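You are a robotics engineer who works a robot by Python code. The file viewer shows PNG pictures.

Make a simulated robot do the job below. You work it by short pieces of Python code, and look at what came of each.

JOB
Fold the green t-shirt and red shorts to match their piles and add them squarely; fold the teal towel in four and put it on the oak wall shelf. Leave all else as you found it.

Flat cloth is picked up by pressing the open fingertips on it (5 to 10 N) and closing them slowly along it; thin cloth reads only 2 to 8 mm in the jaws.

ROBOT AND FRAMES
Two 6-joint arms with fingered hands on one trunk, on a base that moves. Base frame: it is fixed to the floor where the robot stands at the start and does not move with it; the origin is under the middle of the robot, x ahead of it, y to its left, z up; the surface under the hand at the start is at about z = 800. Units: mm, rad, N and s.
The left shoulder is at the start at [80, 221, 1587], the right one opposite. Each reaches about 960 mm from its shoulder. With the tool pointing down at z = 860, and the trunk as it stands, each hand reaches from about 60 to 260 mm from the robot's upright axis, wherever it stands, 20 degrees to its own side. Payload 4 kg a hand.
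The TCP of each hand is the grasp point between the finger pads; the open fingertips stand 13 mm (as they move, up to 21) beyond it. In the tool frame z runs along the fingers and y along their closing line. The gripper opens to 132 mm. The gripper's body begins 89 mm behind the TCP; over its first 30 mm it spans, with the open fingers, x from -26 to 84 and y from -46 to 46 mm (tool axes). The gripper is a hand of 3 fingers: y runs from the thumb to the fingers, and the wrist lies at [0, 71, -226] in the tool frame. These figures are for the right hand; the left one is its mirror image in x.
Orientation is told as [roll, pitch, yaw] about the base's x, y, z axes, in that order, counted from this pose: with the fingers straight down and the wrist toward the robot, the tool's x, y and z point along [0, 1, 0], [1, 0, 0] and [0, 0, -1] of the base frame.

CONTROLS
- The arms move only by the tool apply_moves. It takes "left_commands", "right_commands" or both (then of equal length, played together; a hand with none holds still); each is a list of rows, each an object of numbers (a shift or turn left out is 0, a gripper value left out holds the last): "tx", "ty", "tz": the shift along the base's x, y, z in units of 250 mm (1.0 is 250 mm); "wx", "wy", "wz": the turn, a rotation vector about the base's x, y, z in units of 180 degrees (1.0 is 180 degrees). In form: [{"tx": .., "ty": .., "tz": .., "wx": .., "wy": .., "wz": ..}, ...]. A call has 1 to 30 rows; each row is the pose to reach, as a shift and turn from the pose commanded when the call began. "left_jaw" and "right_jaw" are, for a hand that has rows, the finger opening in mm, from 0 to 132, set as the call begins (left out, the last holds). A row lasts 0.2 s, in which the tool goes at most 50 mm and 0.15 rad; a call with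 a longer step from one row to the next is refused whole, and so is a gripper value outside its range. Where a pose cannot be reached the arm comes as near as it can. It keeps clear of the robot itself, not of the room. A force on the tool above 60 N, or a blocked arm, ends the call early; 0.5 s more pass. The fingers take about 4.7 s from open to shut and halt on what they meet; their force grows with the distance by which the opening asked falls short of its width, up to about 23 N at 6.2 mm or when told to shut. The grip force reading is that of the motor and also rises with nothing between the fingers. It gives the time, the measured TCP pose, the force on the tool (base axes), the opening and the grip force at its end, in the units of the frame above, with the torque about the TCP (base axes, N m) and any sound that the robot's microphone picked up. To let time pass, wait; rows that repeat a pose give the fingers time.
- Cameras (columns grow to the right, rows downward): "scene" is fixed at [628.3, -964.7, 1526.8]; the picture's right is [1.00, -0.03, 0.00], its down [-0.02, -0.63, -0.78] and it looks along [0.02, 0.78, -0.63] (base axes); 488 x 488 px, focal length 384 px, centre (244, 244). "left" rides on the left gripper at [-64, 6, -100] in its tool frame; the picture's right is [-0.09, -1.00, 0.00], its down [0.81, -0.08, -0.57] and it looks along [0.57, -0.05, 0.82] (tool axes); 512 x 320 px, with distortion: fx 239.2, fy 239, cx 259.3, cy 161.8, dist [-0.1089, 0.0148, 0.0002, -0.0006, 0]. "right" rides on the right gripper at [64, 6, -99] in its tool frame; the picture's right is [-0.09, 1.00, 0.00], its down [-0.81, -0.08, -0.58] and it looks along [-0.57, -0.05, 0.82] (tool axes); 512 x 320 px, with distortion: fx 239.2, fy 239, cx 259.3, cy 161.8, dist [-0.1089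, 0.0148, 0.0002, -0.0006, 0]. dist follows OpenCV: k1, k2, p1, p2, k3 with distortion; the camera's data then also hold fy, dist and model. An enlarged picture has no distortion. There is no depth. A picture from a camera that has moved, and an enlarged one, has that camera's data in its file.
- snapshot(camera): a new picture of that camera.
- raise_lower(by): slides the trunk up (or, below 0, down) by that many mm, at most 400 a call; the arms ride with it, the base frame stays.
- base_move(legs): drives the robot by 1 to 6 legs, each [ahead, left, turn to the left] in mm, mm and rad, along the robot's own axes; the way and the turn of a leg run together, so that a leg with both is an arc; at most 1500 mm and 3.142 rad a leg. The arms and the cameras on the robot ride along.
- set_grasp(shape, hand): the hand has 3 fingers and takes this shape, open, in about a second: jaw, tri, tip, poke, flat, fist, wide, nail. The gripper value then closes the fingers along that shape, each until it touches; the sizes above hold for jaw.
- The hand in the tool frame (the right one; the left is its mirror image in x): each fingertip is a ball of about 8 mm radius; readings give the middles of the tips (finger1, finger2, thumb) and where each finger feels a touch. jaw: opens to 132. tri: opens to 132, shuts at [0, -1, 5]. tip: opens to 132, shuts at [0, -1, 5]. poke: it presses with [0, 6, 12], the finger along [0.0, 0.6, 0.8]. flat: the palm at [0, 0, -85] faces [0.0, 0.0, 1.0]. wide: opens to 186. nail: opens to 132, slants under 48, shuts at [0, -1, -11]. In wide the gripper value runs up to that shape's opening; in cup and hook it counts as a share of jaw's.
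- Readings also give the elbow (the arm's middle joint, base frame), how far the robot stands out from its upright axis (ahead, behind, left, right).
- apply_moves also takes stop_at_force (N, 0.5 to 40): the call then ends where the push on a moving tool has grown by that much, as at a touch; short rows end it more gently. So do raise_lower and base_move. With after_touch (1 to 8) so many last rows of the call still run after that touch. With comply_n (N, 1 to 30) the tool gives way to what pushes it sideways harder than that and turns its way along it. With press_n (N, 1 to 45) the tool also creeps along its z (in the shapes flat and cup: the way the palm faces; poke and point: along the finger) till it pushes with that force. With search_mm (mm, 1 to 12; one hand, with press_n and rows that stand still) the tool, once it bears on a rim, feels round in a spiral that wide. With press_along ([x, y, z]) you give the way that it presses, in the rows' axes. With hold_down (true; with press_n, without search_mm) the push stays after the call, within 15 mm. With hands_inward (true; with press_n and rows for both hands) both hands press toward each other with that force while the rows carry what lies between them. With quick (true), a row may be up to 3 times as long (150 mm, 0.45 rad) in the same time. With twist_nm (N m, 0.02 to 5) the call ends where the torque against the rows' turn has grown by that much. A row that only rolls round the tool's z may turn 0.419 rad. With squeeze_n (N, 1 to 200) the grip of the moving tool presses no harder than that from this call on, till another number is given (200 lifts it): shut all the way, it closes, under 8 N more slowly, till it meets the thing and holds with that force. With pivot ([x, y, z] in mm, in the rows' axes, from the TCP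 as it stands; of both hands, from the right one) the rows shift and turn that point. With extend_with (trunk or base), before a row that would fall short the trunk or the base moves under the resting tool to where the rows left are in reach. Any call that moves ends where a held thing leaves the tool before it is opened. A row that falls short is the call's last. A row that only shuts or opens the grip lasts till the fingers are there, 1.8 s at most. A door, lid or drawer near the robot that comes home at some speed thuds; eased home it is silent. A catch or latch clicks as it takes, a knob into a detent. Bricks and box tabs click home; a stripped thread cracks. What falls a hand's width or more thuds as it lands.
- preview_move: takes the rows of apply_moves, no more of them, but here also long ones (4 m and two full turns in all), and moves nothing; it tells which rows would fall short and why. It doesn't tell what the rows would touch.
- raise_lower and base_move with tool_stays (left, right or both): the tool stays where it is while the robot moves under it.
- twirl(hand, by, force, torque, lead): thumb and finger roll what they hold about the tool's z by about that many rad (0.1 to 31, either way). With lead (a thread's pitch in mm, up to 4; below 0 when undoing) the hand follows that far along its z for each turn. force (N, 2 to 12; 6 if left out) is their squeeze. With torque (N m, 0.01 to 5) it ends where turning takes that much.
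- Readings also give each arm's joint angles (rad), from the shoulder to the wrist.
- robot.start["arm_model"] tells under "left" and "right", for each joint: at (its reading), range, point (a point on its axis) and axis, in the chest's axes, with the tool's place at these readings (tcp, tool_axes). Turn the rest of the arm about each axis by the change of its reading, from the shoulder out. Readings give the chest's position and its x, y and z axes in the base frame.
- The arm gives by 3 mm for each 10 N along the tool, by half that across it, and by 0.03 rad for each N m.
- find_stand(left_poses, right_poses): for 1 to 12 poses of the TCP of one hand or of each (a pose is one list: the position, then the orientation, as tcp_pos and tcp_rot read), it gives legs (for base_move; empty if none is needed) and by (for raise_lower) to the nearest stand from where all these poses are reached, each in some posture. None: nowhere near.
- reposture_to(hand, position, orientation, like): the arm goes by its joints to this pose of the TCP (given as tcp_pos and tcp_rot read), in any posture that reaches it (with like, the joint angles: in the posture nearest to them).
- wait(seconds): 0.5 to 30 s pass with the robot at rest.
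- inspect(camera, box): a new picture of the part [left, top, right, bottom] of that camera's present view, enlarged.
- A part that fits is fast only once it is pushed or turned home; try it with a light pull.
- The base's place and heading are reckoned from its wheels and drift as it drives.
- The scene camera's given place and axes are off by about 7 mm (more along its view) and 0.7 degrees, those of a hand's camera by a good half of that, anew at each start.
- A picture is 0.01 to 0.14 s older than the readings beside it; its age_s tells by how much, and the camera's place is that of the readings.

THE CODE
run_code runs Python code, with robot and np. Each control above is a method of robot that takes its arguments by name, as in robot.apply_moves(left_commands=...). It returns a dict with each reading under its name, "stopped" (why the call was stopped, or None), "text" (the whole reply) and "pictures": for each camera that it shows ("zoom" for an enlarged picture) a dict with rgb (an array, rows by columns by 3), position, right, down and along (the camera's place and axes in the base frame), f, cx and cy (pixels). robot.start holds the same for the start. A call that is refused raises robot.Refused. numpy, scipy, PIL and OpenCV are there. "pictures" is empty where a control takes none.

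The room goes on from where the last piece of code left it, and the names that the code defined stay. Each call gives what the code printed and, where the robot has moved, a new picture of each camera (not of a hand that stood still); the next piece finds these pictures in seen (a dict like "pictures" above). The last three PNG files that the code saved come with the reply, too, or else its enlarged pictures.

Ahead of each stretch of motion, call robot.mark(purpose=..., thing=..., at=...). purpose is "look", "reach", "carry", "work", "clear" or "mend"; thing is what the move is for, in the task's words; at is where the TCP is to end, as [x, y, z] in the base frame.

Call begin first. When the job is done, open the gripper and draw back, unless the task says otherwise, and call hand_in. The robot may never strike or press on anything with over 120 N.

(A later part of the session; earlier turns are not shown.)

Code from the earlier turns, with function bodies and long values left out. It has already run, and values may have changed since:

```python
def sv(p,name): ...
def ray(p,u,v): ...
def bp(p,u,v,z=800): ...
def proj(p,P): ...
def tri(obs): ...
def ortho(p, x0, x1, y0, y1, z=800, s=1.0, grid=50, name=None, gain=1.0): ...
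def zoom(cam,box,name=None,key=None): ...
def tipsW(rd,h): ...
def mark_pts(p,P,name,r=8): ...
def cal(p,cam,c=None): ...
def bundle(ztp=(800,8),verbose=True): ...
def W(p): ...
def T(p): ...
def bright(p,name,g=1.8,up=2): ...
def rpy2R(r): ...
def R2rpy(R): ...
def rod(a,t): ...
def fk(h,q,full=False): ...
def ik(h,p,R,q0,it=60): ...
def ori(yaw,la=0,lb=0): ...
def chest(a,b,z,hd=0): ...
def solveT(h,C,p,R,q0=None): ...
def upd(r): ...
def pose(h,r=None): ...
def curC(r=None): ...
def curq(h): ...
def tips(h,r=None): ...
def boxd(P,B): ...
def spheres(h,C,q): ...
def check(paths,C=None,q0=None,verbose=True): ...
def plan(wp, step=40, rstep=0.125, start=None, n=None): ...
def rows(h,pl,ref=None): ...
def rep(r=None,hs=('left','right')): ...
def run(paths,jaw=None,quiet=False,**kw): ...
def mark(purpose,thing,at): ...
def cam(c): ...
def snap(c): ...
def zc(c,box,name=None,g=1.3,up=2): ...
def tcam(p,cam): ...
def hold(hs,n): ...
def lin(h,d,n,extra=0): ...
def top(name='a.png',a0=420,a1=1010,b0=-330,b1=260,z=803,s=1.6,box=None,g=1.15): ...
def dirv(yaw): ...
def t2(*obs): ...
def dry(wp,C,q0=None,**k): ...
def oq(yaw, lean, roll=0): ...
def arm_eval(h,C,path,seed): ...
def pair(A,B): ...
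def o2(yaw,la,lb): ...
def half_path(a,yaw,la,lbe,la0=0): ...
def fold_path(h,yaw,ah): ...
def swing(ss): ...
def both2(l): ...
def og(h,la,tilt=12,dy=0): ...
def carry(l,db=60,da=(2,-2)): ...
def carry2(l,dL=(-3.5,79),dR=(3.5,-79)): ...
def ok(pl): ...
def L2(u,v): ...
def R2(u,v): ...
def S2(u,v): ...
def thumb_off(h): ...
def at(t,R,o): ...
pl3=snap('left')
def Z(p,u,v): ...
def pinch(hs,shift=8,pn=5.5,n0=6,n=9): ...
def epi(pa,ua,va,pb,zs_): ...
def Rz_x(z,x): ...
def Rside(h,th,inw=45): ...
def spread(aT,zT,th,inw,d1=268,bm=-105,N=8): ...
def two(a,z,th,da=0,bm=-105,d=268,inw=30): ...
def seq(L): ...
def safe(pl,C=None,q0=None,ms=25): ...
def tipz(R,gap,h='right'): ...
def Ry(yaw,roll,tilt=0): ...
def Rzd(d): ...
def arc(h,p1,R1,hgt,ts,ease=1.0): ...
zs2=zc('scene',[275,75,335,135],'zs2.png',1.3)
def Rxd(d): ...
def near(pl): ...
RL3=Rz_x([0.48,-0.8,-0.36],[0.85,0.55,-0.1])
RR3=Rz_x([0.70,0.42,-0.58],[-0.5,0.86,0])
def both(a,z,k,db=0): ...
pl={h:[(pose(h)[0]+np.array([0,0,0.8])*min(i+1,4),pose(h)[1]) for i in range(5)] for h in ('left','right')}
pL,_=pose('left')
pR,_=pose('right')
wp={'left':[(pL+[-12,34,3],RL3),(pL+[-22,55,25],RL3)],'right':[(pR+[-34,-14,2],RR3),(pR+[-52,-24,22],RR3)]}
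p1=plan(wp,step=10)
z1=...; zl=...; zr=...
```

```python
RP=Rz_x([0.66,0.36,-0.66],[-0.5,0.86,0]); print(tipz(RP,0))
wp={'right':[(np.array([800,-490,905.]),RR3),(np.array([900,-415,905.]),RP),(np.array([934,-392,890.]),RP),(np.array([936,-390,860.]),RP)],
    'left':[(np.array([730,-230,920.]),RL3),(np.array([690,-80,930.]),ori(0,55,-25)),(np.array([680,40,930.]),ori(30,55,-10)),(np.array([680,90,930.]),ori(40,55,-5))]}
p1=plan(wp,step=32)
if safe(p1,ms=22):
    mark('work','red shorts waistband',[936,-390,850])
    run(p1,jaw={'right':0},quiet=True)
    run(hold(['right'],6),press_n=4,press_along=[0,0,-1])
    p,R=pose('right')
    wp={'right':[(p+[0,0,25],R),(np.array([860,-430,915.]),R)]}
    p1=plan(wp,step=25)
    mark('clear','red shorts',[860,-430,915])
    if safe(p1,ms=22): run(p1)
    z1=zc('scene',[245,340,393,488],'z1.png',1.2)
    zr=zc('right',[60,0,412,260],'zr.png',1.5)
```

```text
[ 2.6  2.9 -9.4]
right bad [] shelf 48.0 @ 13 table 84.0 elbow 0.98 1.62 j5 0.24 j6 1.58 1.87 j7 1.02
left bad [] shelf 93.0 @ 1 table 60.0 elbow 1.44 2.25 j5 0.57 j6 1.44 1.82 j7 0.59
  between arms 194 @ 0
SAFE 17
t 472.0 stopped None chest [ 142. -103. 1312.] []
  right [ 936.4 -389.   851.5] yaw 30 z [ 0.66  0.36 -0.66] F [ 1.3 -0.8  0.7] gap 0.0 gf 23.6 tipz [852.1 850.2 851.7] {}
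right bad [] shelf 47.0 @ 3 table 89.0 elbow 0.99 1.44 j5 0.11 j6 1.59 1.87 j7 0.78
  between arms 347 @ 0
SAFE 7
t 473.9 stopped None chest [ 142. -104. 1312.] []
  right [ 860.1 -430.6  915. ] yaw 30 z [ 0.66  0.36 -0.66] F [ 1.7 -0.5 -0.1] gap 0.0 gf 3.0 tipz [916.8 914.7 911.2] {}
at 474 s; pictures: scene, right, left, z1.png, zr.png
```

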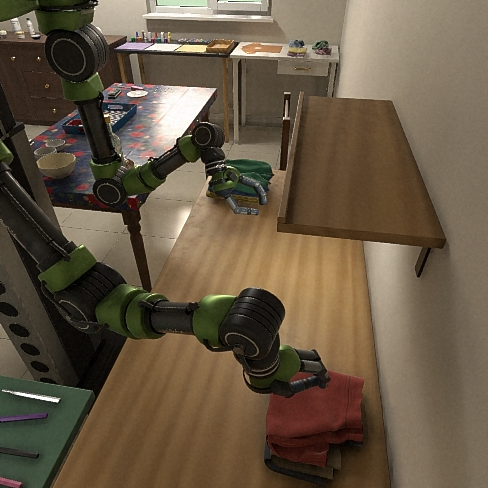

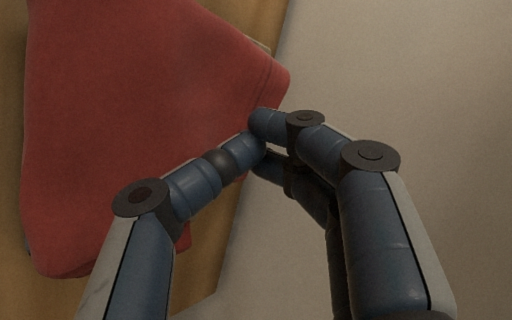

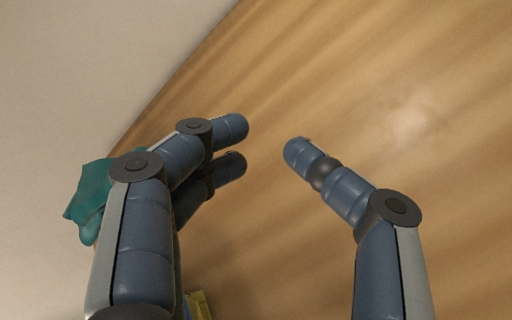

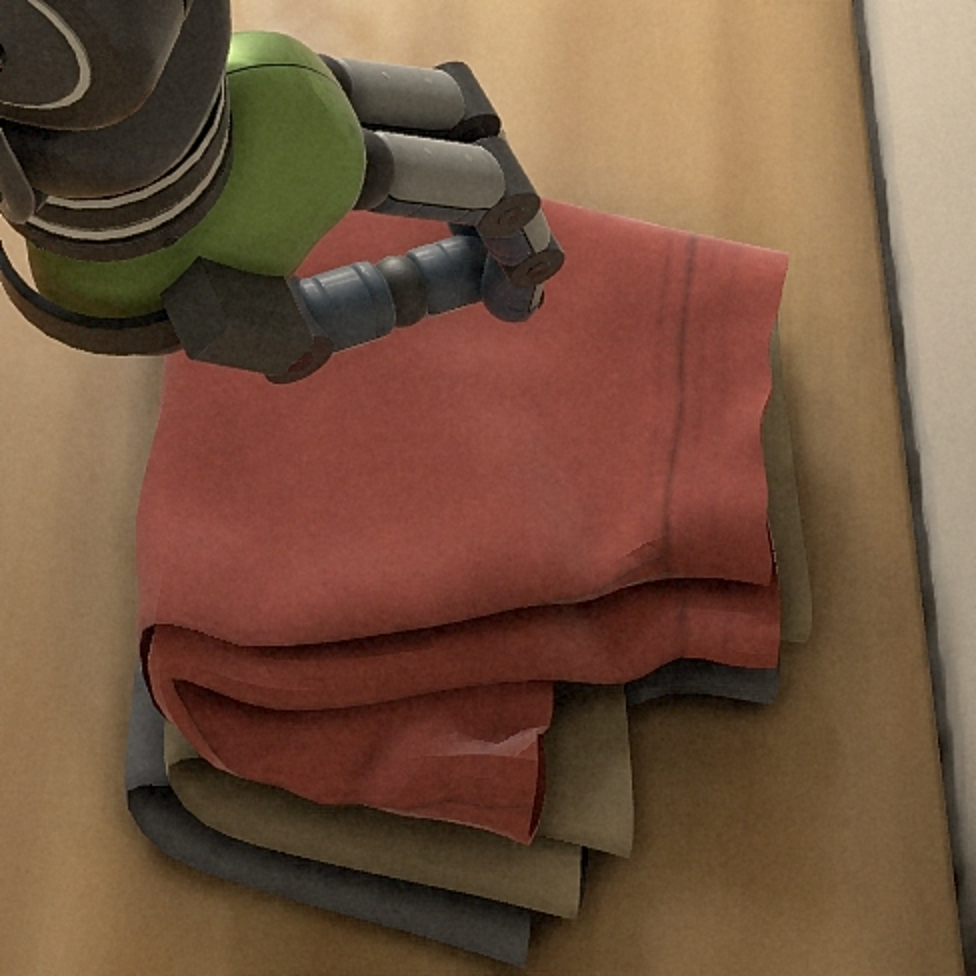

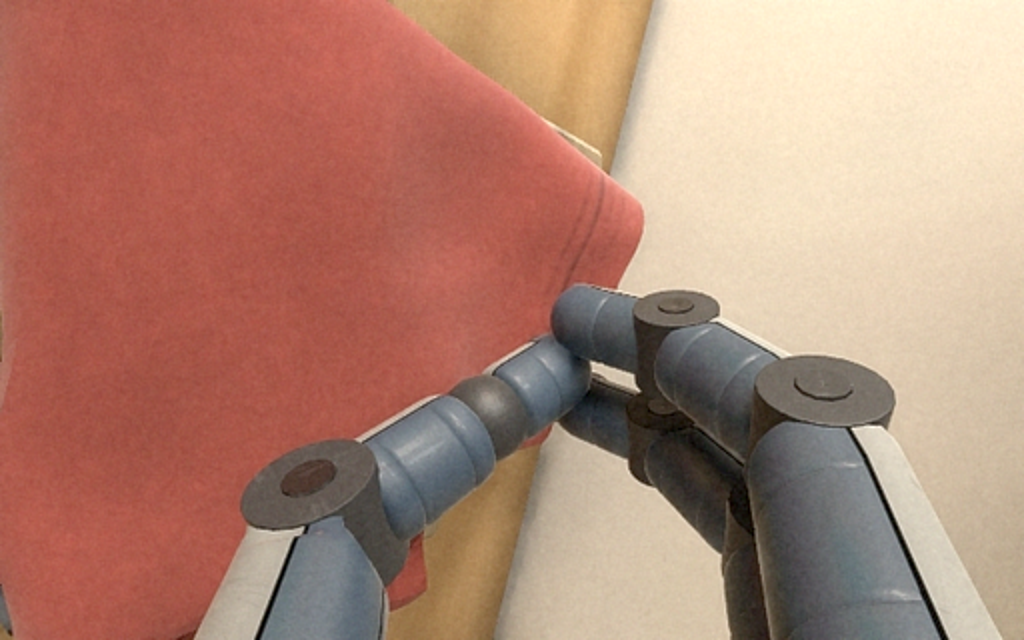

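```python
wp={'right':[(np.array([760,-400,915.]),Rz_x([0.74,0.36,-0.57],[-0.3,0.9,0.2])),(np.array([690,-250,890.]),ori(-30,50,22)),(np.array([660,-150,870.]),ori(-60,40,18))],
    'left':[(np.array([690,110,910.]),ori(50,52,-2)),(np.array([700,130,890.]),ori(62,48,4)),(np.array([705,140,870.]),ori(72,45,10))]}
p1=plan(wp,step=35)
if safe(p1,ms=25):
    mark('reach','teal towel',[760,330,960])
    run(p1,jaw={'right':30,'left':60},quiet=True)
    r=robot.raise_lower(by=120); upd(r); rep()
```

```text
right bad [(2, np.float64(0.04)), (3, np.float64(0.07)), (4, np.float64(0.1)), (5, np.float64(0.1)), (6, np.float64(0.06))] shelf 74.0 @ 0 table 61.0 elbow 1.54 2.08 j5 0.85 j6 1.55 1.96 j7 1.08
left bad [] shelf 167.0 @ 9 table 60.0 elbow 2.07 2.23 j5 0.62 j6 1.58 1.8 j7 1.0
  between arms 206 @ 14
['right hand would fall short: row 5, 6 (row 5: joint 5 at its end (1 is at the shoulder); short by 25.0 mm and 0.122 rad; another posture of the arm reaches the last pose; with extend_with the robot looks for a place from which the rows are in reach)']
NOT SAFE 15
at 474 s; pictures: scene
```

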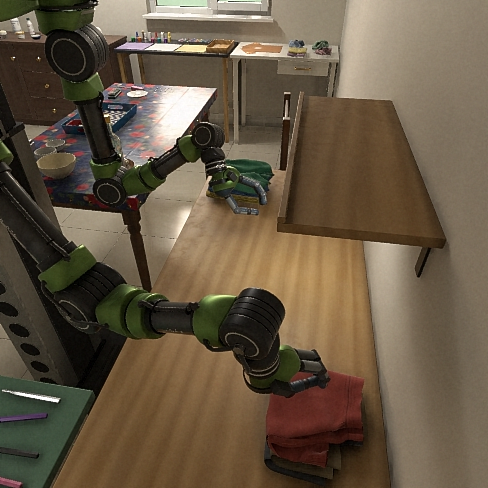

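```python
wp['right']=[(np.array([765,-395,912.]),Rz_x([0.85,0.3,-0.42],[-0.3,0.9,0.1])),(np.array([695,-260,890.]),ori(-25,60,18)),(np.array([665,-170,870.]),ori(-55,48,16))]
p1=plan(wp,step=35)
if safe(p1,ms=25):
    mark('reach','teal towel',[760,330,960])
    run(p1,jaw={'right':30,'left':60},quiet=True)
    r=robot.raise_lower(by=120); upd(r); rep()
    import inspect as _i
    q=robot.wait.__doc__
    print({h:np.round(T(np.array(LAST[h+'_elbow'])),0) for h in ('left','right')} if 'LAST' in globals() else '')
```

```text
right bad [] shelf 76.0 @ 0 table 60.0 elbow 1.56 2.12 j5 0.78 j6 1.49 1.87 j7 0.89
left bad [] shelf 167.0 @ 8 table 60.0 elbow 2.07 2.24 j5 0.62 j6 1.58 1.8 j7 1.0
  between arms 219 @ 14
SAFE 15
t 480.0 stopped None chest [ 141. -103. 1432.] []
  left [704.7 139.9 988.9] yaw 80 z [ 0.7   0.16 -0.7 ] F [-1.1 -0.  -0.5] gap 60.0 gf 0.1 tipz [1007.8  992.   971.1] {}
  right [ 664.4 -170.3  989. ] yaw -61 z [ 0.73  0.24 -0.63] F [ 1.4 -0.5 -0.1] gap 30.4 gf 0.0 tipz [1000.8  982.   980.9] {}
at 480 s; pictures: scene, right, left
```

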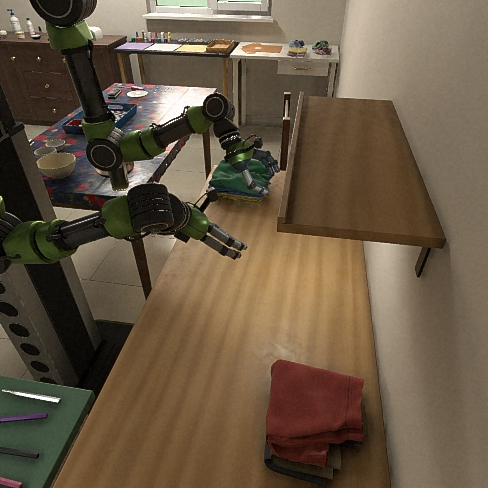

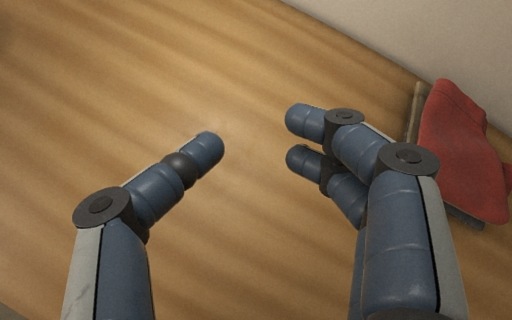

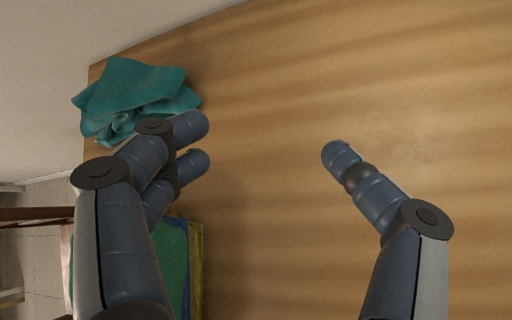

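```python
tl0=zc('left',[55,40,215,165],'t0.png',1.4)
r=robot.base_move(legs=[[0,160,0]]); upd(r); rep()
wp={'left':[(np.array([800,390,985.]),ori(88,42,8))]}
p1=plan(wp,step=30)
if safe(p1,ms=25):
    run(p1,jaw={'left':90})
    tl1=zc('left',[110,0,410,200],'t1.png',1.5)
    ortho(snap('left'),760,1000,250,580,825,3,20,'ol.png',1.5)
```

```text
t 482.3 stopped None chest [ 139.   58. 1431.] []
  left [702.5 302.  989.8] yaw 80 z [ 0.7   0.16 -0.7 ] F [-0.7  1.   0.3] gap 60.0 gf 0.1 tipz [1008.6  992.8  972.2] {}
  right [662.7  -8.8 990.2] yaw -61 z [ 0.73  0.25 -0.63] F [ 1.5 -0.8  0.2] gap 30.4 gf 0.0 tipz [1001.8  983.1  982.2] {}
left bad [] shelf 85.0 @ 1 table 181.0 elbow 1.69 2.03 j5 0.75 j6 1.5 1.58 j7 1.05
  between arms 229 @ 0
SAFE 6
t 484.3 stopped None chest [ 140.   59. 1431.] []
  left [799.8 390.8 984.5] yaw 92 z [ 0.67  0.13 -0.73] F [-1.1  1.   0.4] gap 91.0 gf 0.0 tipz [996.8 981.4 971.8] {}
at 484 s; pictures: scene, right, left, t0.png, t1.png, ol.png
```

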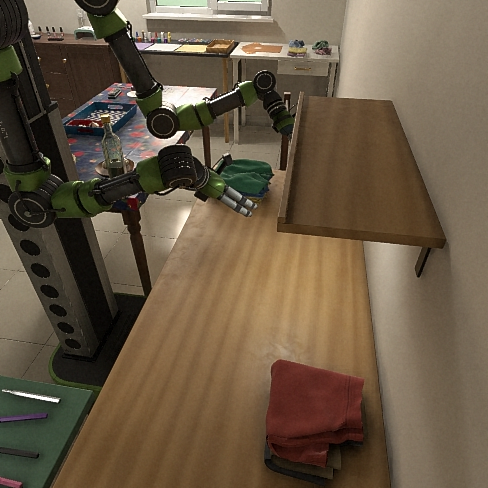

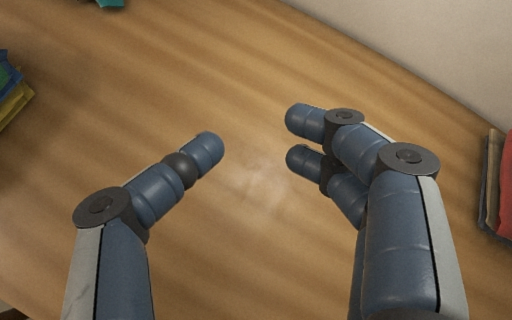

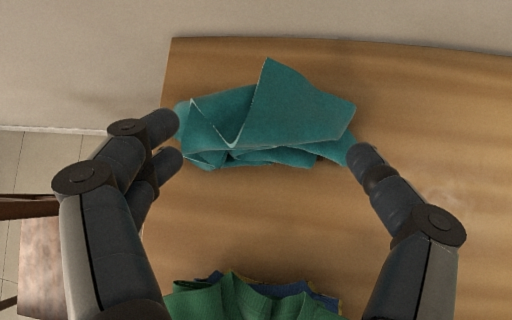

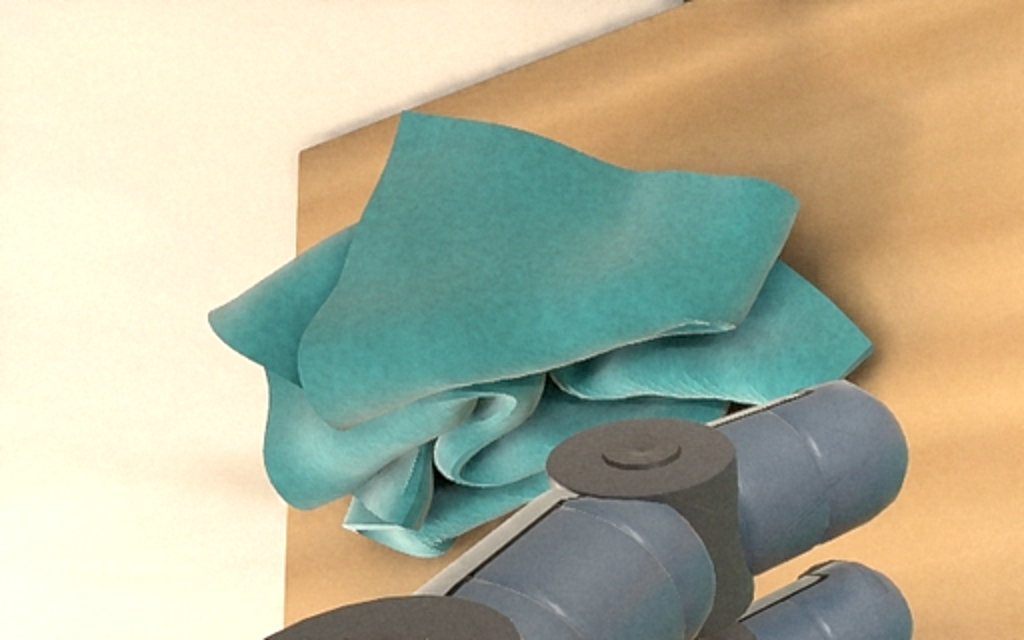

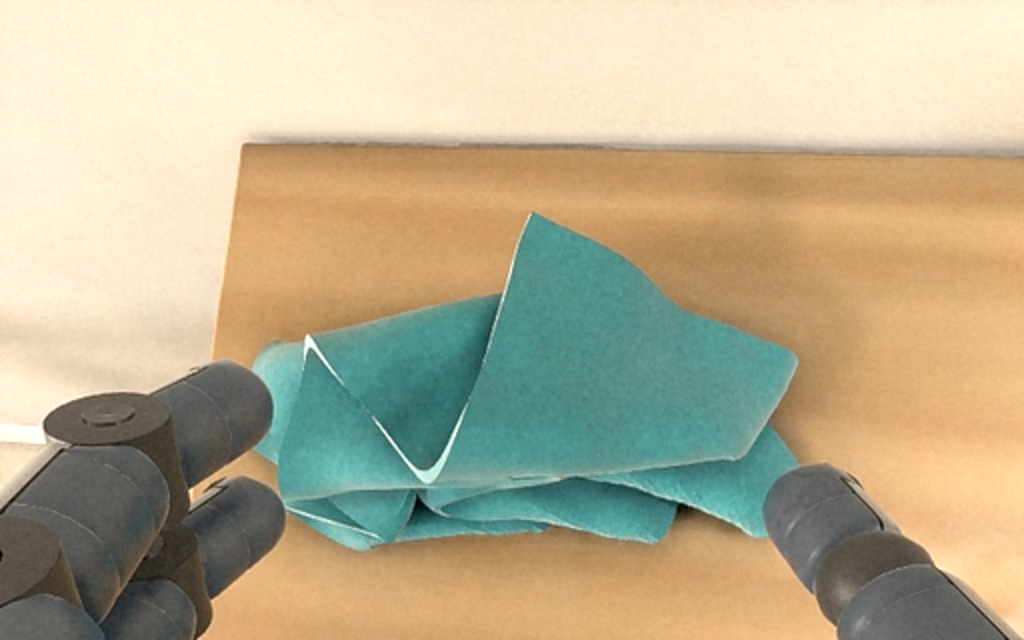

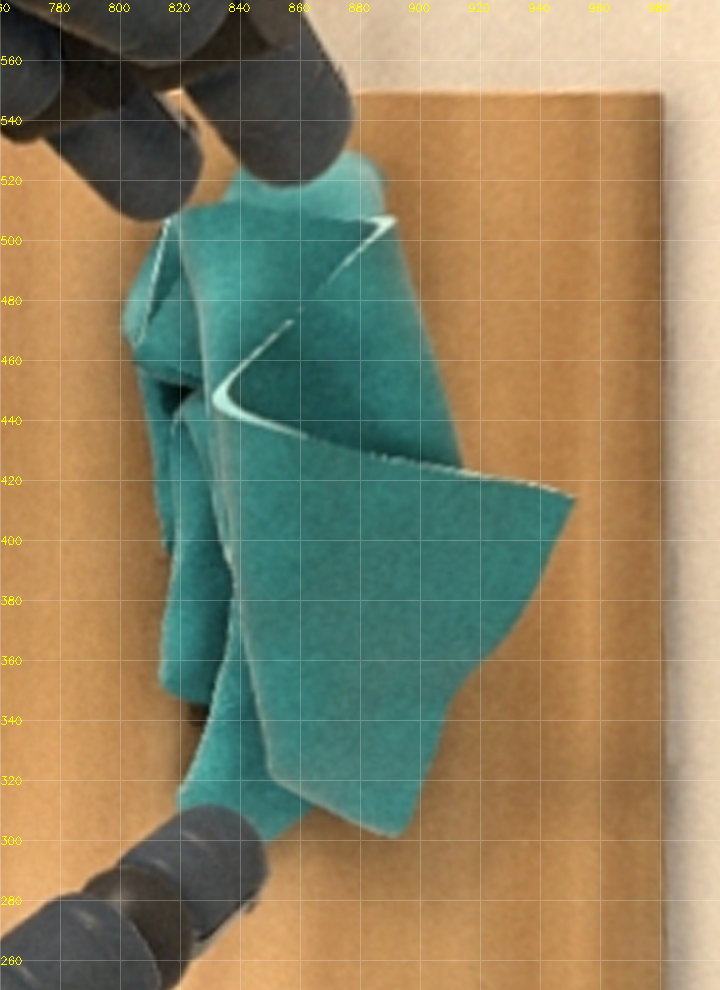

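```python
for k,(a,b) in {'top corner':((403,110),(532,213)),'right tip':((798,200),(797,360)),'right fold':((735,327),(740,459)),'zig1':((335,425),(428,480)),'zig2':((210,318),(308,338)),'table corner':((301,151),(243,144)),'low left':((343,527),(372,548))}.items():
    print(k,tri([Z(tl0,*a),Z(tl1,*b)]))
print('low right corner',[np.round(bp(tl0,873/2,347/2,z)).tolist() for z in (803,810,820)])
```

```text
top corner (array([923.9, 407.8, 871.2]), [0.9, 0.9])
right tip (array([892.8, 299.6, 817.8]), [1.1, 1.1])
right fold (array([849.1, 321.3, 824.5]), [0.0, 0.0])
zig1 (array([824.2, 435.4, 870.9]), [0.7, 0.7])
zig2 (array([869.1, 481.9, 878.7]), [0.3, 0.3])
table corner (array([1002. ,  566.1,  795.4]), [0.9, 0.9])
low left (array([800. , 458.8, 850.9]), [0.4, 0.4])
low right corner [[841.0, 283.0, 803.0], [838.0, 279.0, 810.0], [832.0, 274.0, 820.0]]
at 484 s; pictures: none, as the robot has not moved
```

```python
RLt=Ry(85,-40,22); print(np.round(RLt,2),tipz(RLt,30))
RRt=Ry(-98,35,-9); print(np.round(RRt,2),tipz(RRt,30))
wp={'left':[(np.array([850,415,1045.]),Ry(85,-52,14))],'right':[(np.array([735,190,1005.]),ori(-92,45,10))]}
p1=plan(wp,step=35); s=safe(p1,ms=25)
C=chest(140,59,1301,0)
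st={h:(wp[h][-1][0]-[0,0,130],wp[h][-1][1]) for h in wp}
wp2={'left':[(np.array([905,412,905.]),RLt),(np.array([908,405,868.]),RLt)],'right':[(np.array([825,270,860.]),RRt),(np.array([839,288,820.]),RRt)]}
p2=plan(wp2,step=20,start=st); check(p2,C); print(near(p2))
```

```text
[[-0.76  0.32  0.56]
 [ 0.07  0.9  -0.43]
 [-0.64 -0.29 -0.71]] [-17.9  -2.4   4. ]
[[ 0.81 -0.23  0.54]
 [-0.11 -0.97 -0.23]
 [ 0.57  0.13 -0.81]] [ 5.8 -8.  -6.3]
left bad [] shelf 135.0 @ 0 table 203.0 elbow 1.31 1.68 j5 1.22 j6 1.52 1.72 j7 1.03
right bad [] shelf 52.0 @ 7 table 180.0 elbow 1.74 2.08 j5 0.77 j6 0.85 1.44 j7 1.79
  between arms 200 @ 7
SAFE 8
left bad [] shelf 235.0 @ 0 table 98.0 elbow 0.47 1.26 j5 1.22 j6 1.7 1.77 j7 0.78
right bad [] shelf 78.0 @ 6 table 61.0 elbow 0.54 1.68 j5 0.4 j6 0.64 0.91 j7 2.3
  between arms 58 @ 9
(55, 'thk', 'palm', 9)
at 484 s; pictures: scene
```

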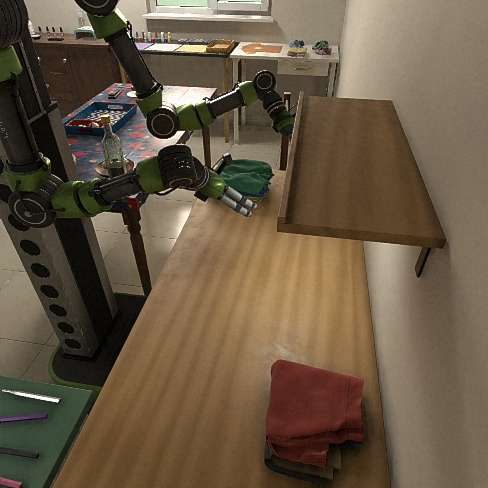

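```python
print('foot',np.round(bp(pl3,143,58,0)),'seat near edge',np.round(bp(pl3,95,56,450)),np.round(bp(pl3,105,205,450)))
print('post ray',[np.round(bp(pl3,2,17,z)).tolist() for z in (600,700,800)])
print('near post top',[np.round(bp(zs2,190/2,690/2,z)).tolist() for z in (1000,960,920,880)])
print('far post top',[np.round(bp(zs2,205/2,280/2,z)).tolist() for z in (1000,960,920,880)])
```

```text
foot [696. 862.   0.] seat near edge [677. 825. 450.] [325. 826. 450.]
post ray [[720.0, 892.0, 600.0], [706.0, 809.0, 700.0], [692.0, 726.0, 800.0]]
near post top [[718.0, 598.0, 1000.0], [713.0, 706.0, 960.0], [707.0, 814.0, 920.0], [701.0, 922.0, 880.0]]
far post top [[699.0, 898.0, 1000.0], [692.0, 1029.0, 960.0], [684.0, 1159.0, 920.0], [677.0, 1290.0, 880.0]]
at 484 s; pictures: none, as the robot has not moved
```

```python
mark('reach','teal towel corners',[850,415,915])
run(p1,jaw={'left':32,'right':30},quiet=True)
r=robot.raise_lower(by=-130); upd(r); rep()
wp={'right':[(np.array([818,262,868.]),RRt)]}
p1=plan(wp,step=25)
if safe(p1,ms=25):
    run(p1)
    zr=zc('right',[120,0,400,240],'zr.png',1.5)
    zl=zc('left',[130,0,430,240],'zl.png',1.5)
```

```text
t 488.5 stopped None chest [ 141.   60. 1301.] []
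  left [850.8 415.  915.8] yaw 74 z [ 0.74 -0.31 -0.59] F [-0.   1.1  2.6] gap 31.4 gf 0.0 tipz [917.5 899.9 917.5] {}
  right [735.3 190.7 875.4] yaw -88 z [ 0.7   0.16 -0.69] F [ 1.2 -0.4  0.3] gap 30.4 gf 0.0 tipz [877.  859.1 876.7] {}
right bad [] shelf 75.0 @ 5 table 69.0 elbow 1.04 1.7 j5 0.38 j6 0.88 0.96 j7 2.27
  between arms 66 @ 5
SAFE 6
t 490.2 stopped None chest [ 141.   60. 1301.] []
  right [817.3 262.  868. ] yaw -103 z [ 0.54 -0.23 -0.81] F [ 0.3  0.1 -0.2] gap 30.4 gf 0.1 tipz [874.7 859.7 861.6] {}
at 490 s; pictures: scene, right, left, zr.png, zl.png
```

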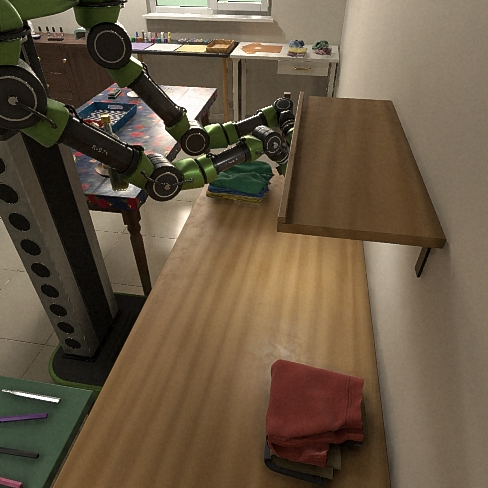

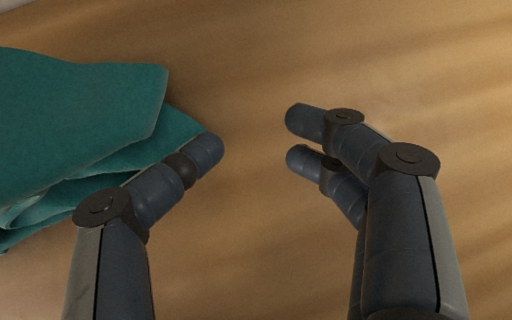

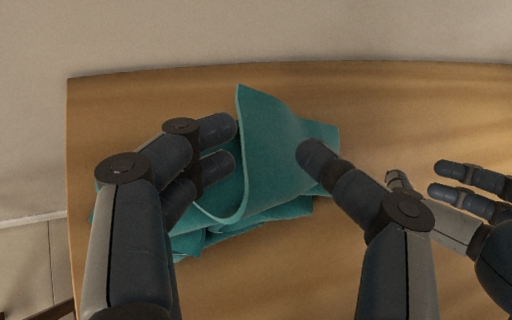

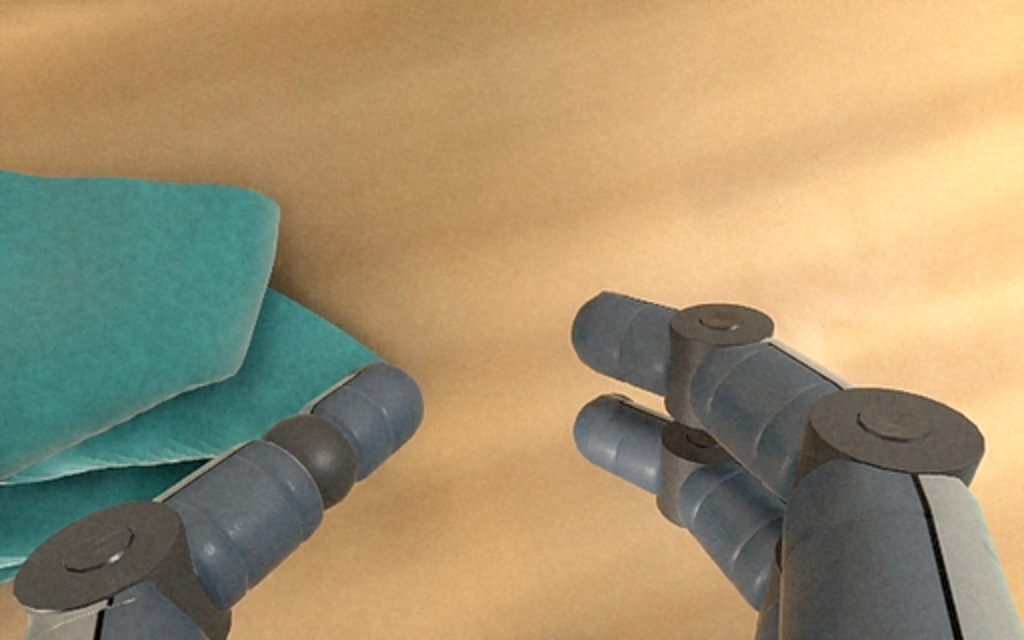

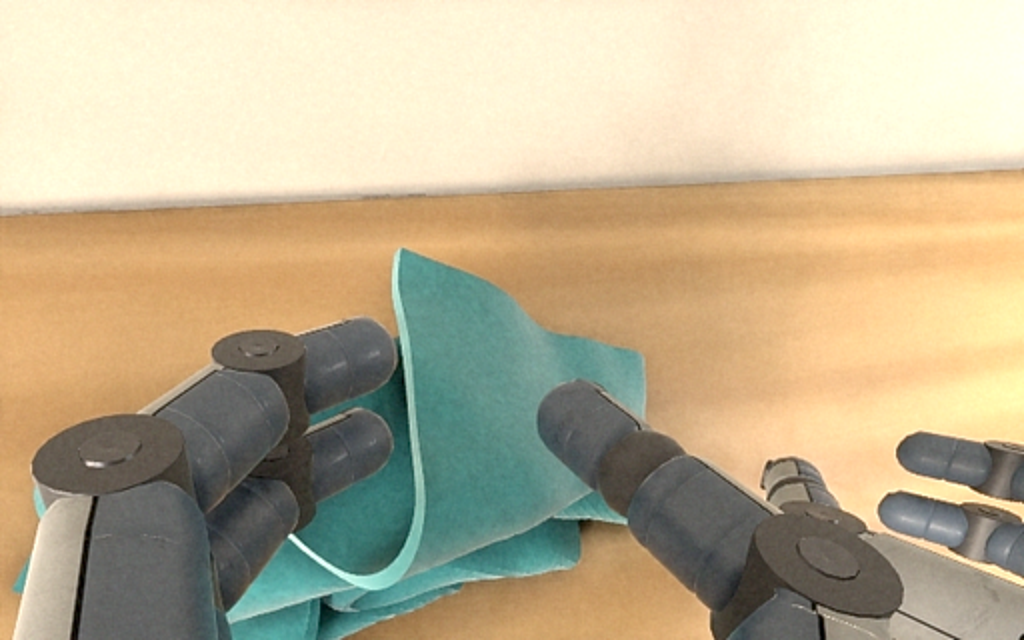

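```python
print('top corner',tri([Z(zl,402,249),Z(tl1,532,213)]),'E1 mid',[np.round(bp(zl,412/2,380/2,z)).tolist() for z in (865,875,885)])
wp={'left':[(np.array([900,414,900.]),RLt),(np.array([907,408,872.]),RLt)],'right':[(np.array([832,278,850.]),RRt),(np.array([838,286,838.]),RRt)]}
p1=plan(wp,step=12); print(near(p1))
if safe(p1,ms=25):
    run(p1)
    zr=zc('right',[120,20,400,260],'zr.png',1.5)
    zl=zc('left',[130,20,410,260],'zl.png',1.5)
```

```text
top corner (array([921.2, 407.6, 874.5]), [0.2, 0.2]) E1 mid [[882.0, 411.0, 865.0], [878.0, 414.0, 875.0], [874.0, 416.0, 885.0]]
(53, 'thk', 'palm', 0)
left bad [] shelf 235.0 @ 0 table 102.0 elbow 0.49 1.25 j5 1.23 j6 1.71 1.77 j7 0.78
right bad [] shelf 76.0 @ 0 table 79.0 elbow 0.7 1.03 j5 0.06 j6 0.75 0.94 j7 2.29
  between arms 60 @ 8
SAFE 9
t 493.2 stopped None chest [ 141.   61. 1301.] []
  left [906.5 408.  872.7] yaw 71 z [ 0.56 -0.42 -0.71] F [0.6 0.1 1. ] gap 31.4 gf 0.1 tipz [869.  854.6 877.3] {}
  right [838.3 285.7 837.8] yaw -103 z [ 0.54 -0.23 -0.81] F [ 0.5  0.2 -0.5] gap 30.4 gf 0.0 tipz [844.5 829.5 831.4] {}
at 493 s; pictures: scene, right, left, zr.png, zl.png
```

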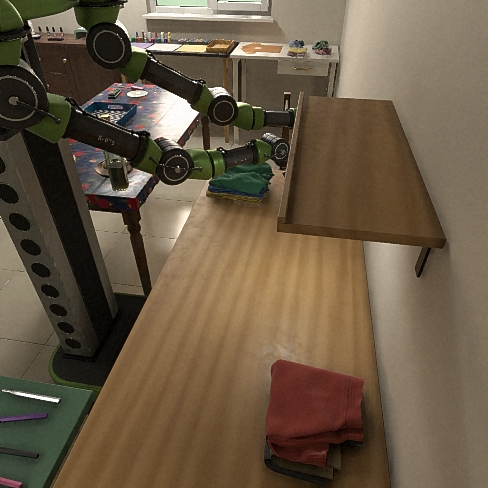

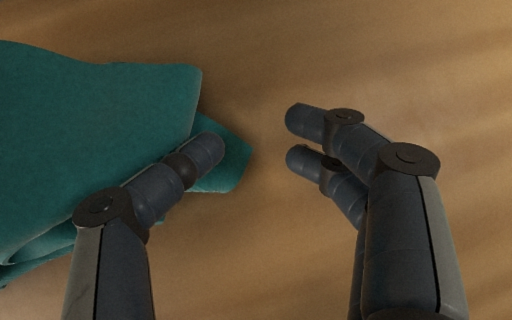

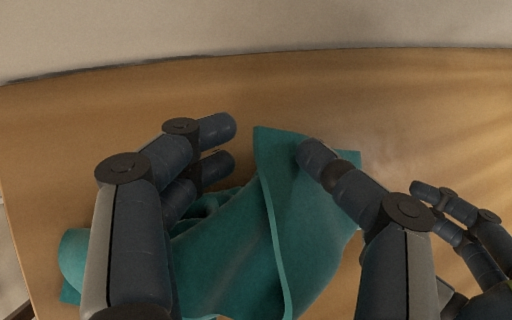

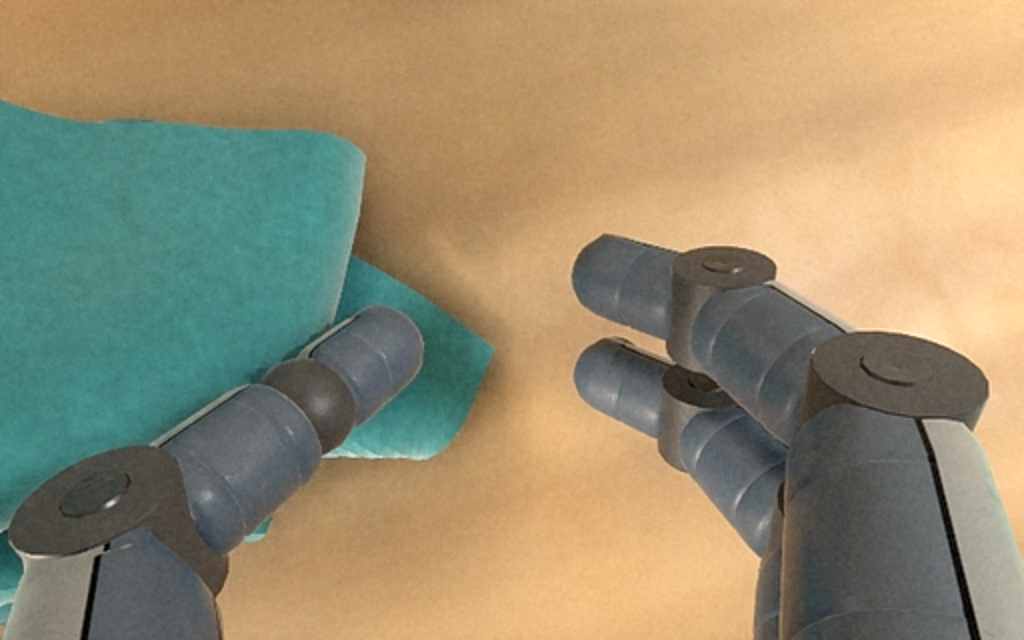

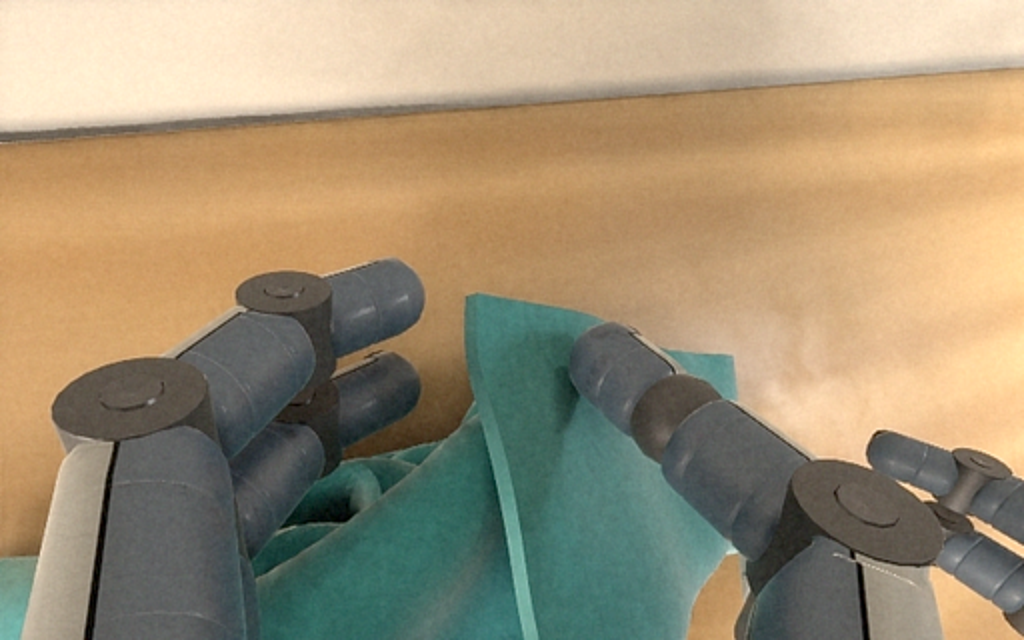

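```python
cn=tri([Z(zr,493,350),Z(tl0,873,347)]); print(cn,[np.round(bp(zr,u/2,v/2,810)).tolist() for u,v in ((493,350),(350,258),(440,455),(330,457))])
p,R=pose('left')
pl={'left':[(p+np.array([-6,0,-5.])*min(1,(i+1)/2)+np.array([-3,-9,0.])*min(1,(i+1)/7),R) for i in range(9)]}
mark('reach','teal towel corner',[898,399,867])
run(pl,jaw={'left':0})
p,R=pose('left'); print(np.round([R.T@(t-p) for t in np.array(tips('left'))],1).tolist())
zl=zc('left',[130,20,410,260],'zl.png',1.5)
ortho(snap('right'),780,920,230,370,810,6,20,'or.png',1.5)
print(np.round(tips('right'),1))
```

```text
(array([842.4, 285.3, 800.8]), [0.6, 0.6]) [[841.0, 286.0, 810.0], [873.0, 313.0, 810.0], [820.0, 306.0, 810.0], [828.0, 332.0, 810.0]]
t 495.4 stopped None chest [ 141.   61. 1301.] []
  left [896.9 398.8 867.6] yaw 71 z [ 0.56 -0.42 -0.71] F [-0.3  1.   1.4] gap 0.0 gf 23.1 tipz [870.7 853.7 866.4] {}
[[-11.9, 3.9, 4.8], [12.9, 5.4, 5.7], [0.5, -8.6, 4.7]]
[[845.6 261.  844.4]
 [826.6 263.3 829.4]
 [845.  307.8 831.3]]
at 496 s; pictures: scene, left, zl.png, or.png
```

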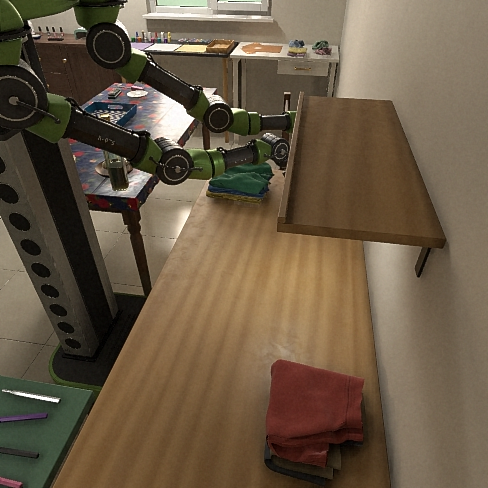

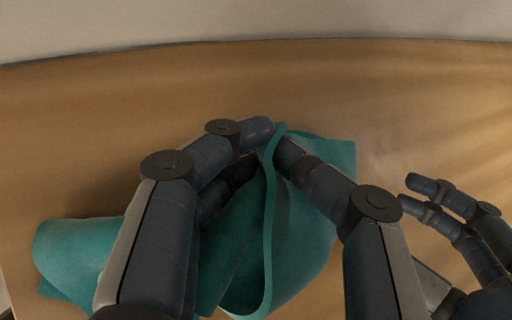

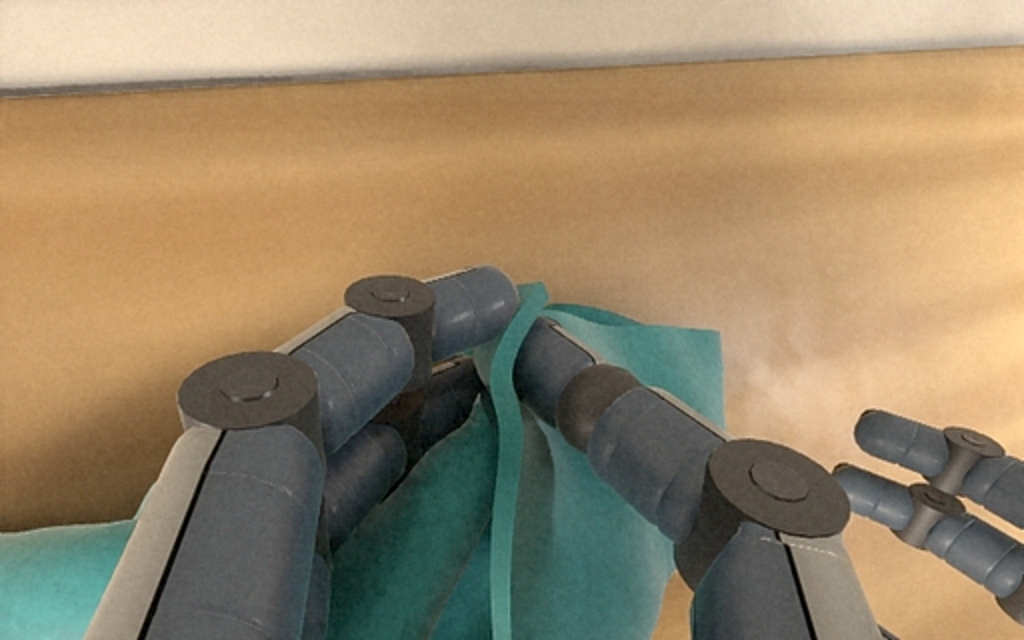

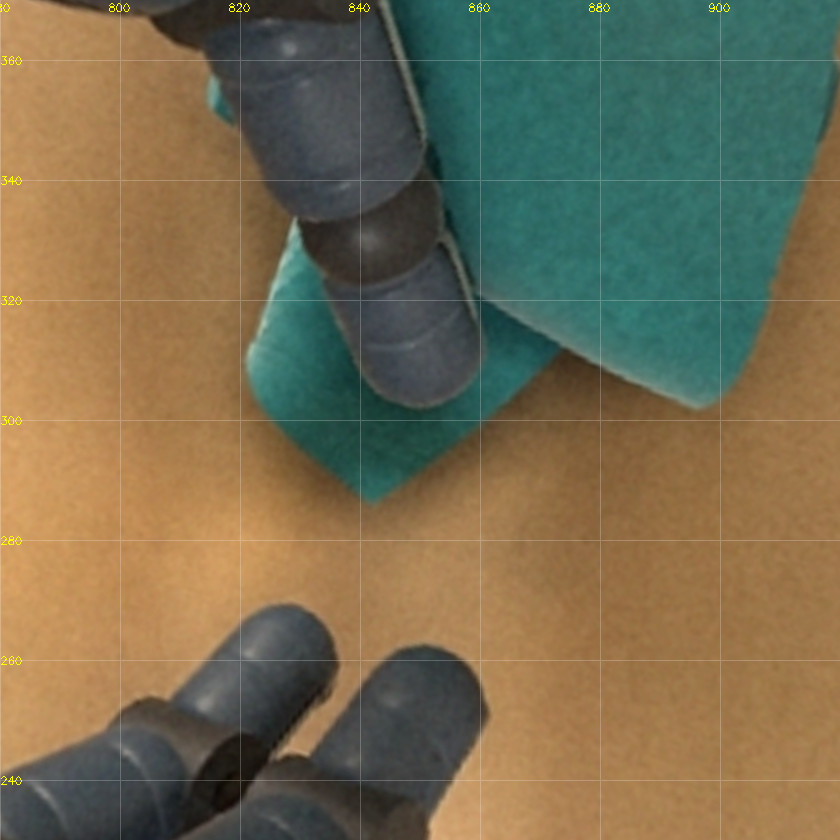

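```python
wp={'right':[(np.array([844,291,824.]),RRt)]}
mark('reach','teal towel corner',[845,297,818])
run(plan(wp,step=8),quiet=True)
pinch(['right'],shift=8)
zr=zc('right',[120,20,400,260],'zr.png',1.6)
```

```text
t 500.9 stopped None chest [ 141.   60. 1301.] []
  right [847.  299.4 820.8] yaw -103 z [ 0.54 -0.24 -0.81] F [-0.1 -2.1  5.7] gap 0.0 gf 23.1 tipz [823.2 809.  817. ] {'right_touch': [None, [-16.1, 9.5, 15.7], None]}
right tips tool [[12.4, -0.7, 5.8], [-12.4, 9.2, 7.2], [-0.1, -4.3, 4.0]]
at 501 s; pictures: scene, right, zr.png
```

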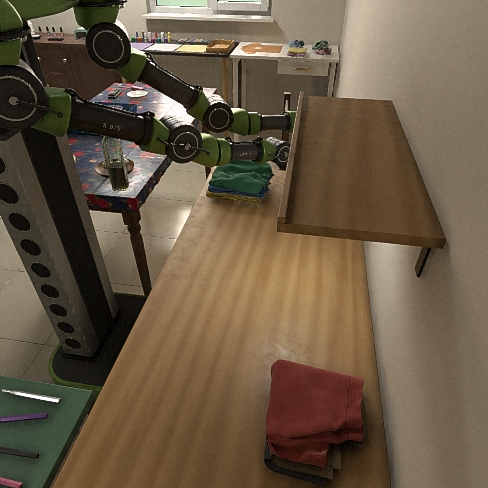

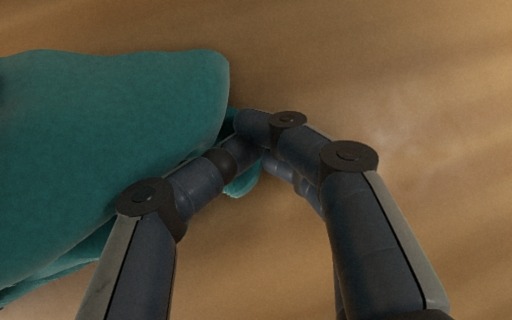

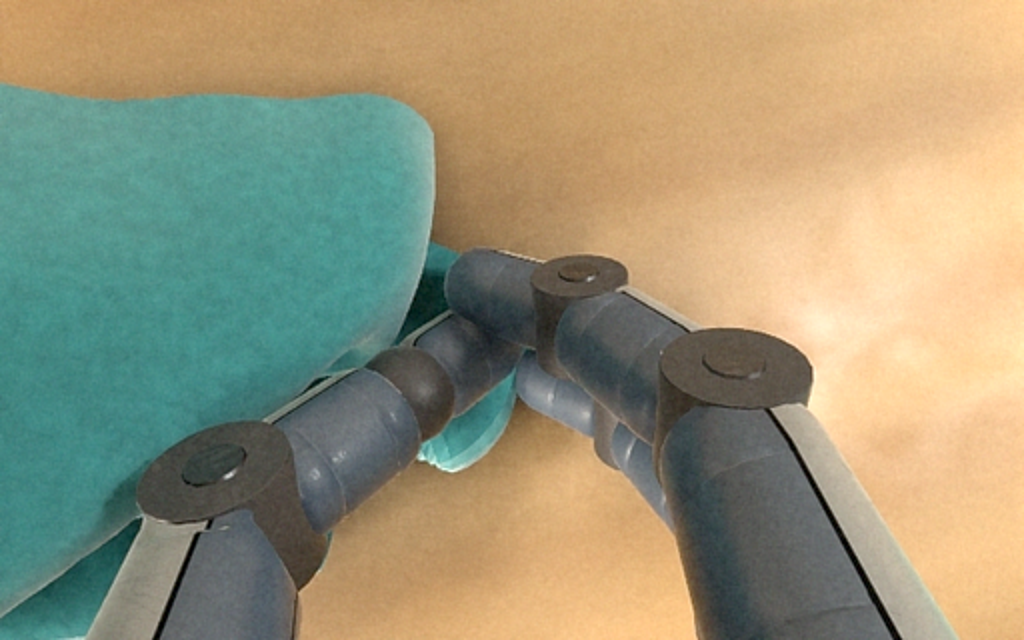

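```python
p,R=pose('right')
mark('work','teal towel',[835,270,860])
run(plan({'right':[(p+[0,-3,15],R),(p+[-8,-25,42],R)]},step=10))
p,R=pose('right'); print(np.round([R.T@(t-p) for t in np.array(tips('right'))],1).tolist())
zr=zc('right',[120,20,400,260],'zr.png',1.6)
zl=zc('left',[250,80,512,300],'zl.png',1.5)
```

```text
t 502.9 stopped None chest [ 141.   61. 1301.] []
  right [837. 273. 861.] yaw -103 z [ 0.54 -0.23 -0.81] F [0.9 0.5 0. ] gap 0.0 gf 10.3 tipz [863.6 849.2 857.2] {}
[[12.0, 0.1, 5.3], [-12.4, 9.2, 7.2], [-0.1, -4.3, 4.0]]
at 503 s; pictures: scene, right, zr.png, zl.png
```

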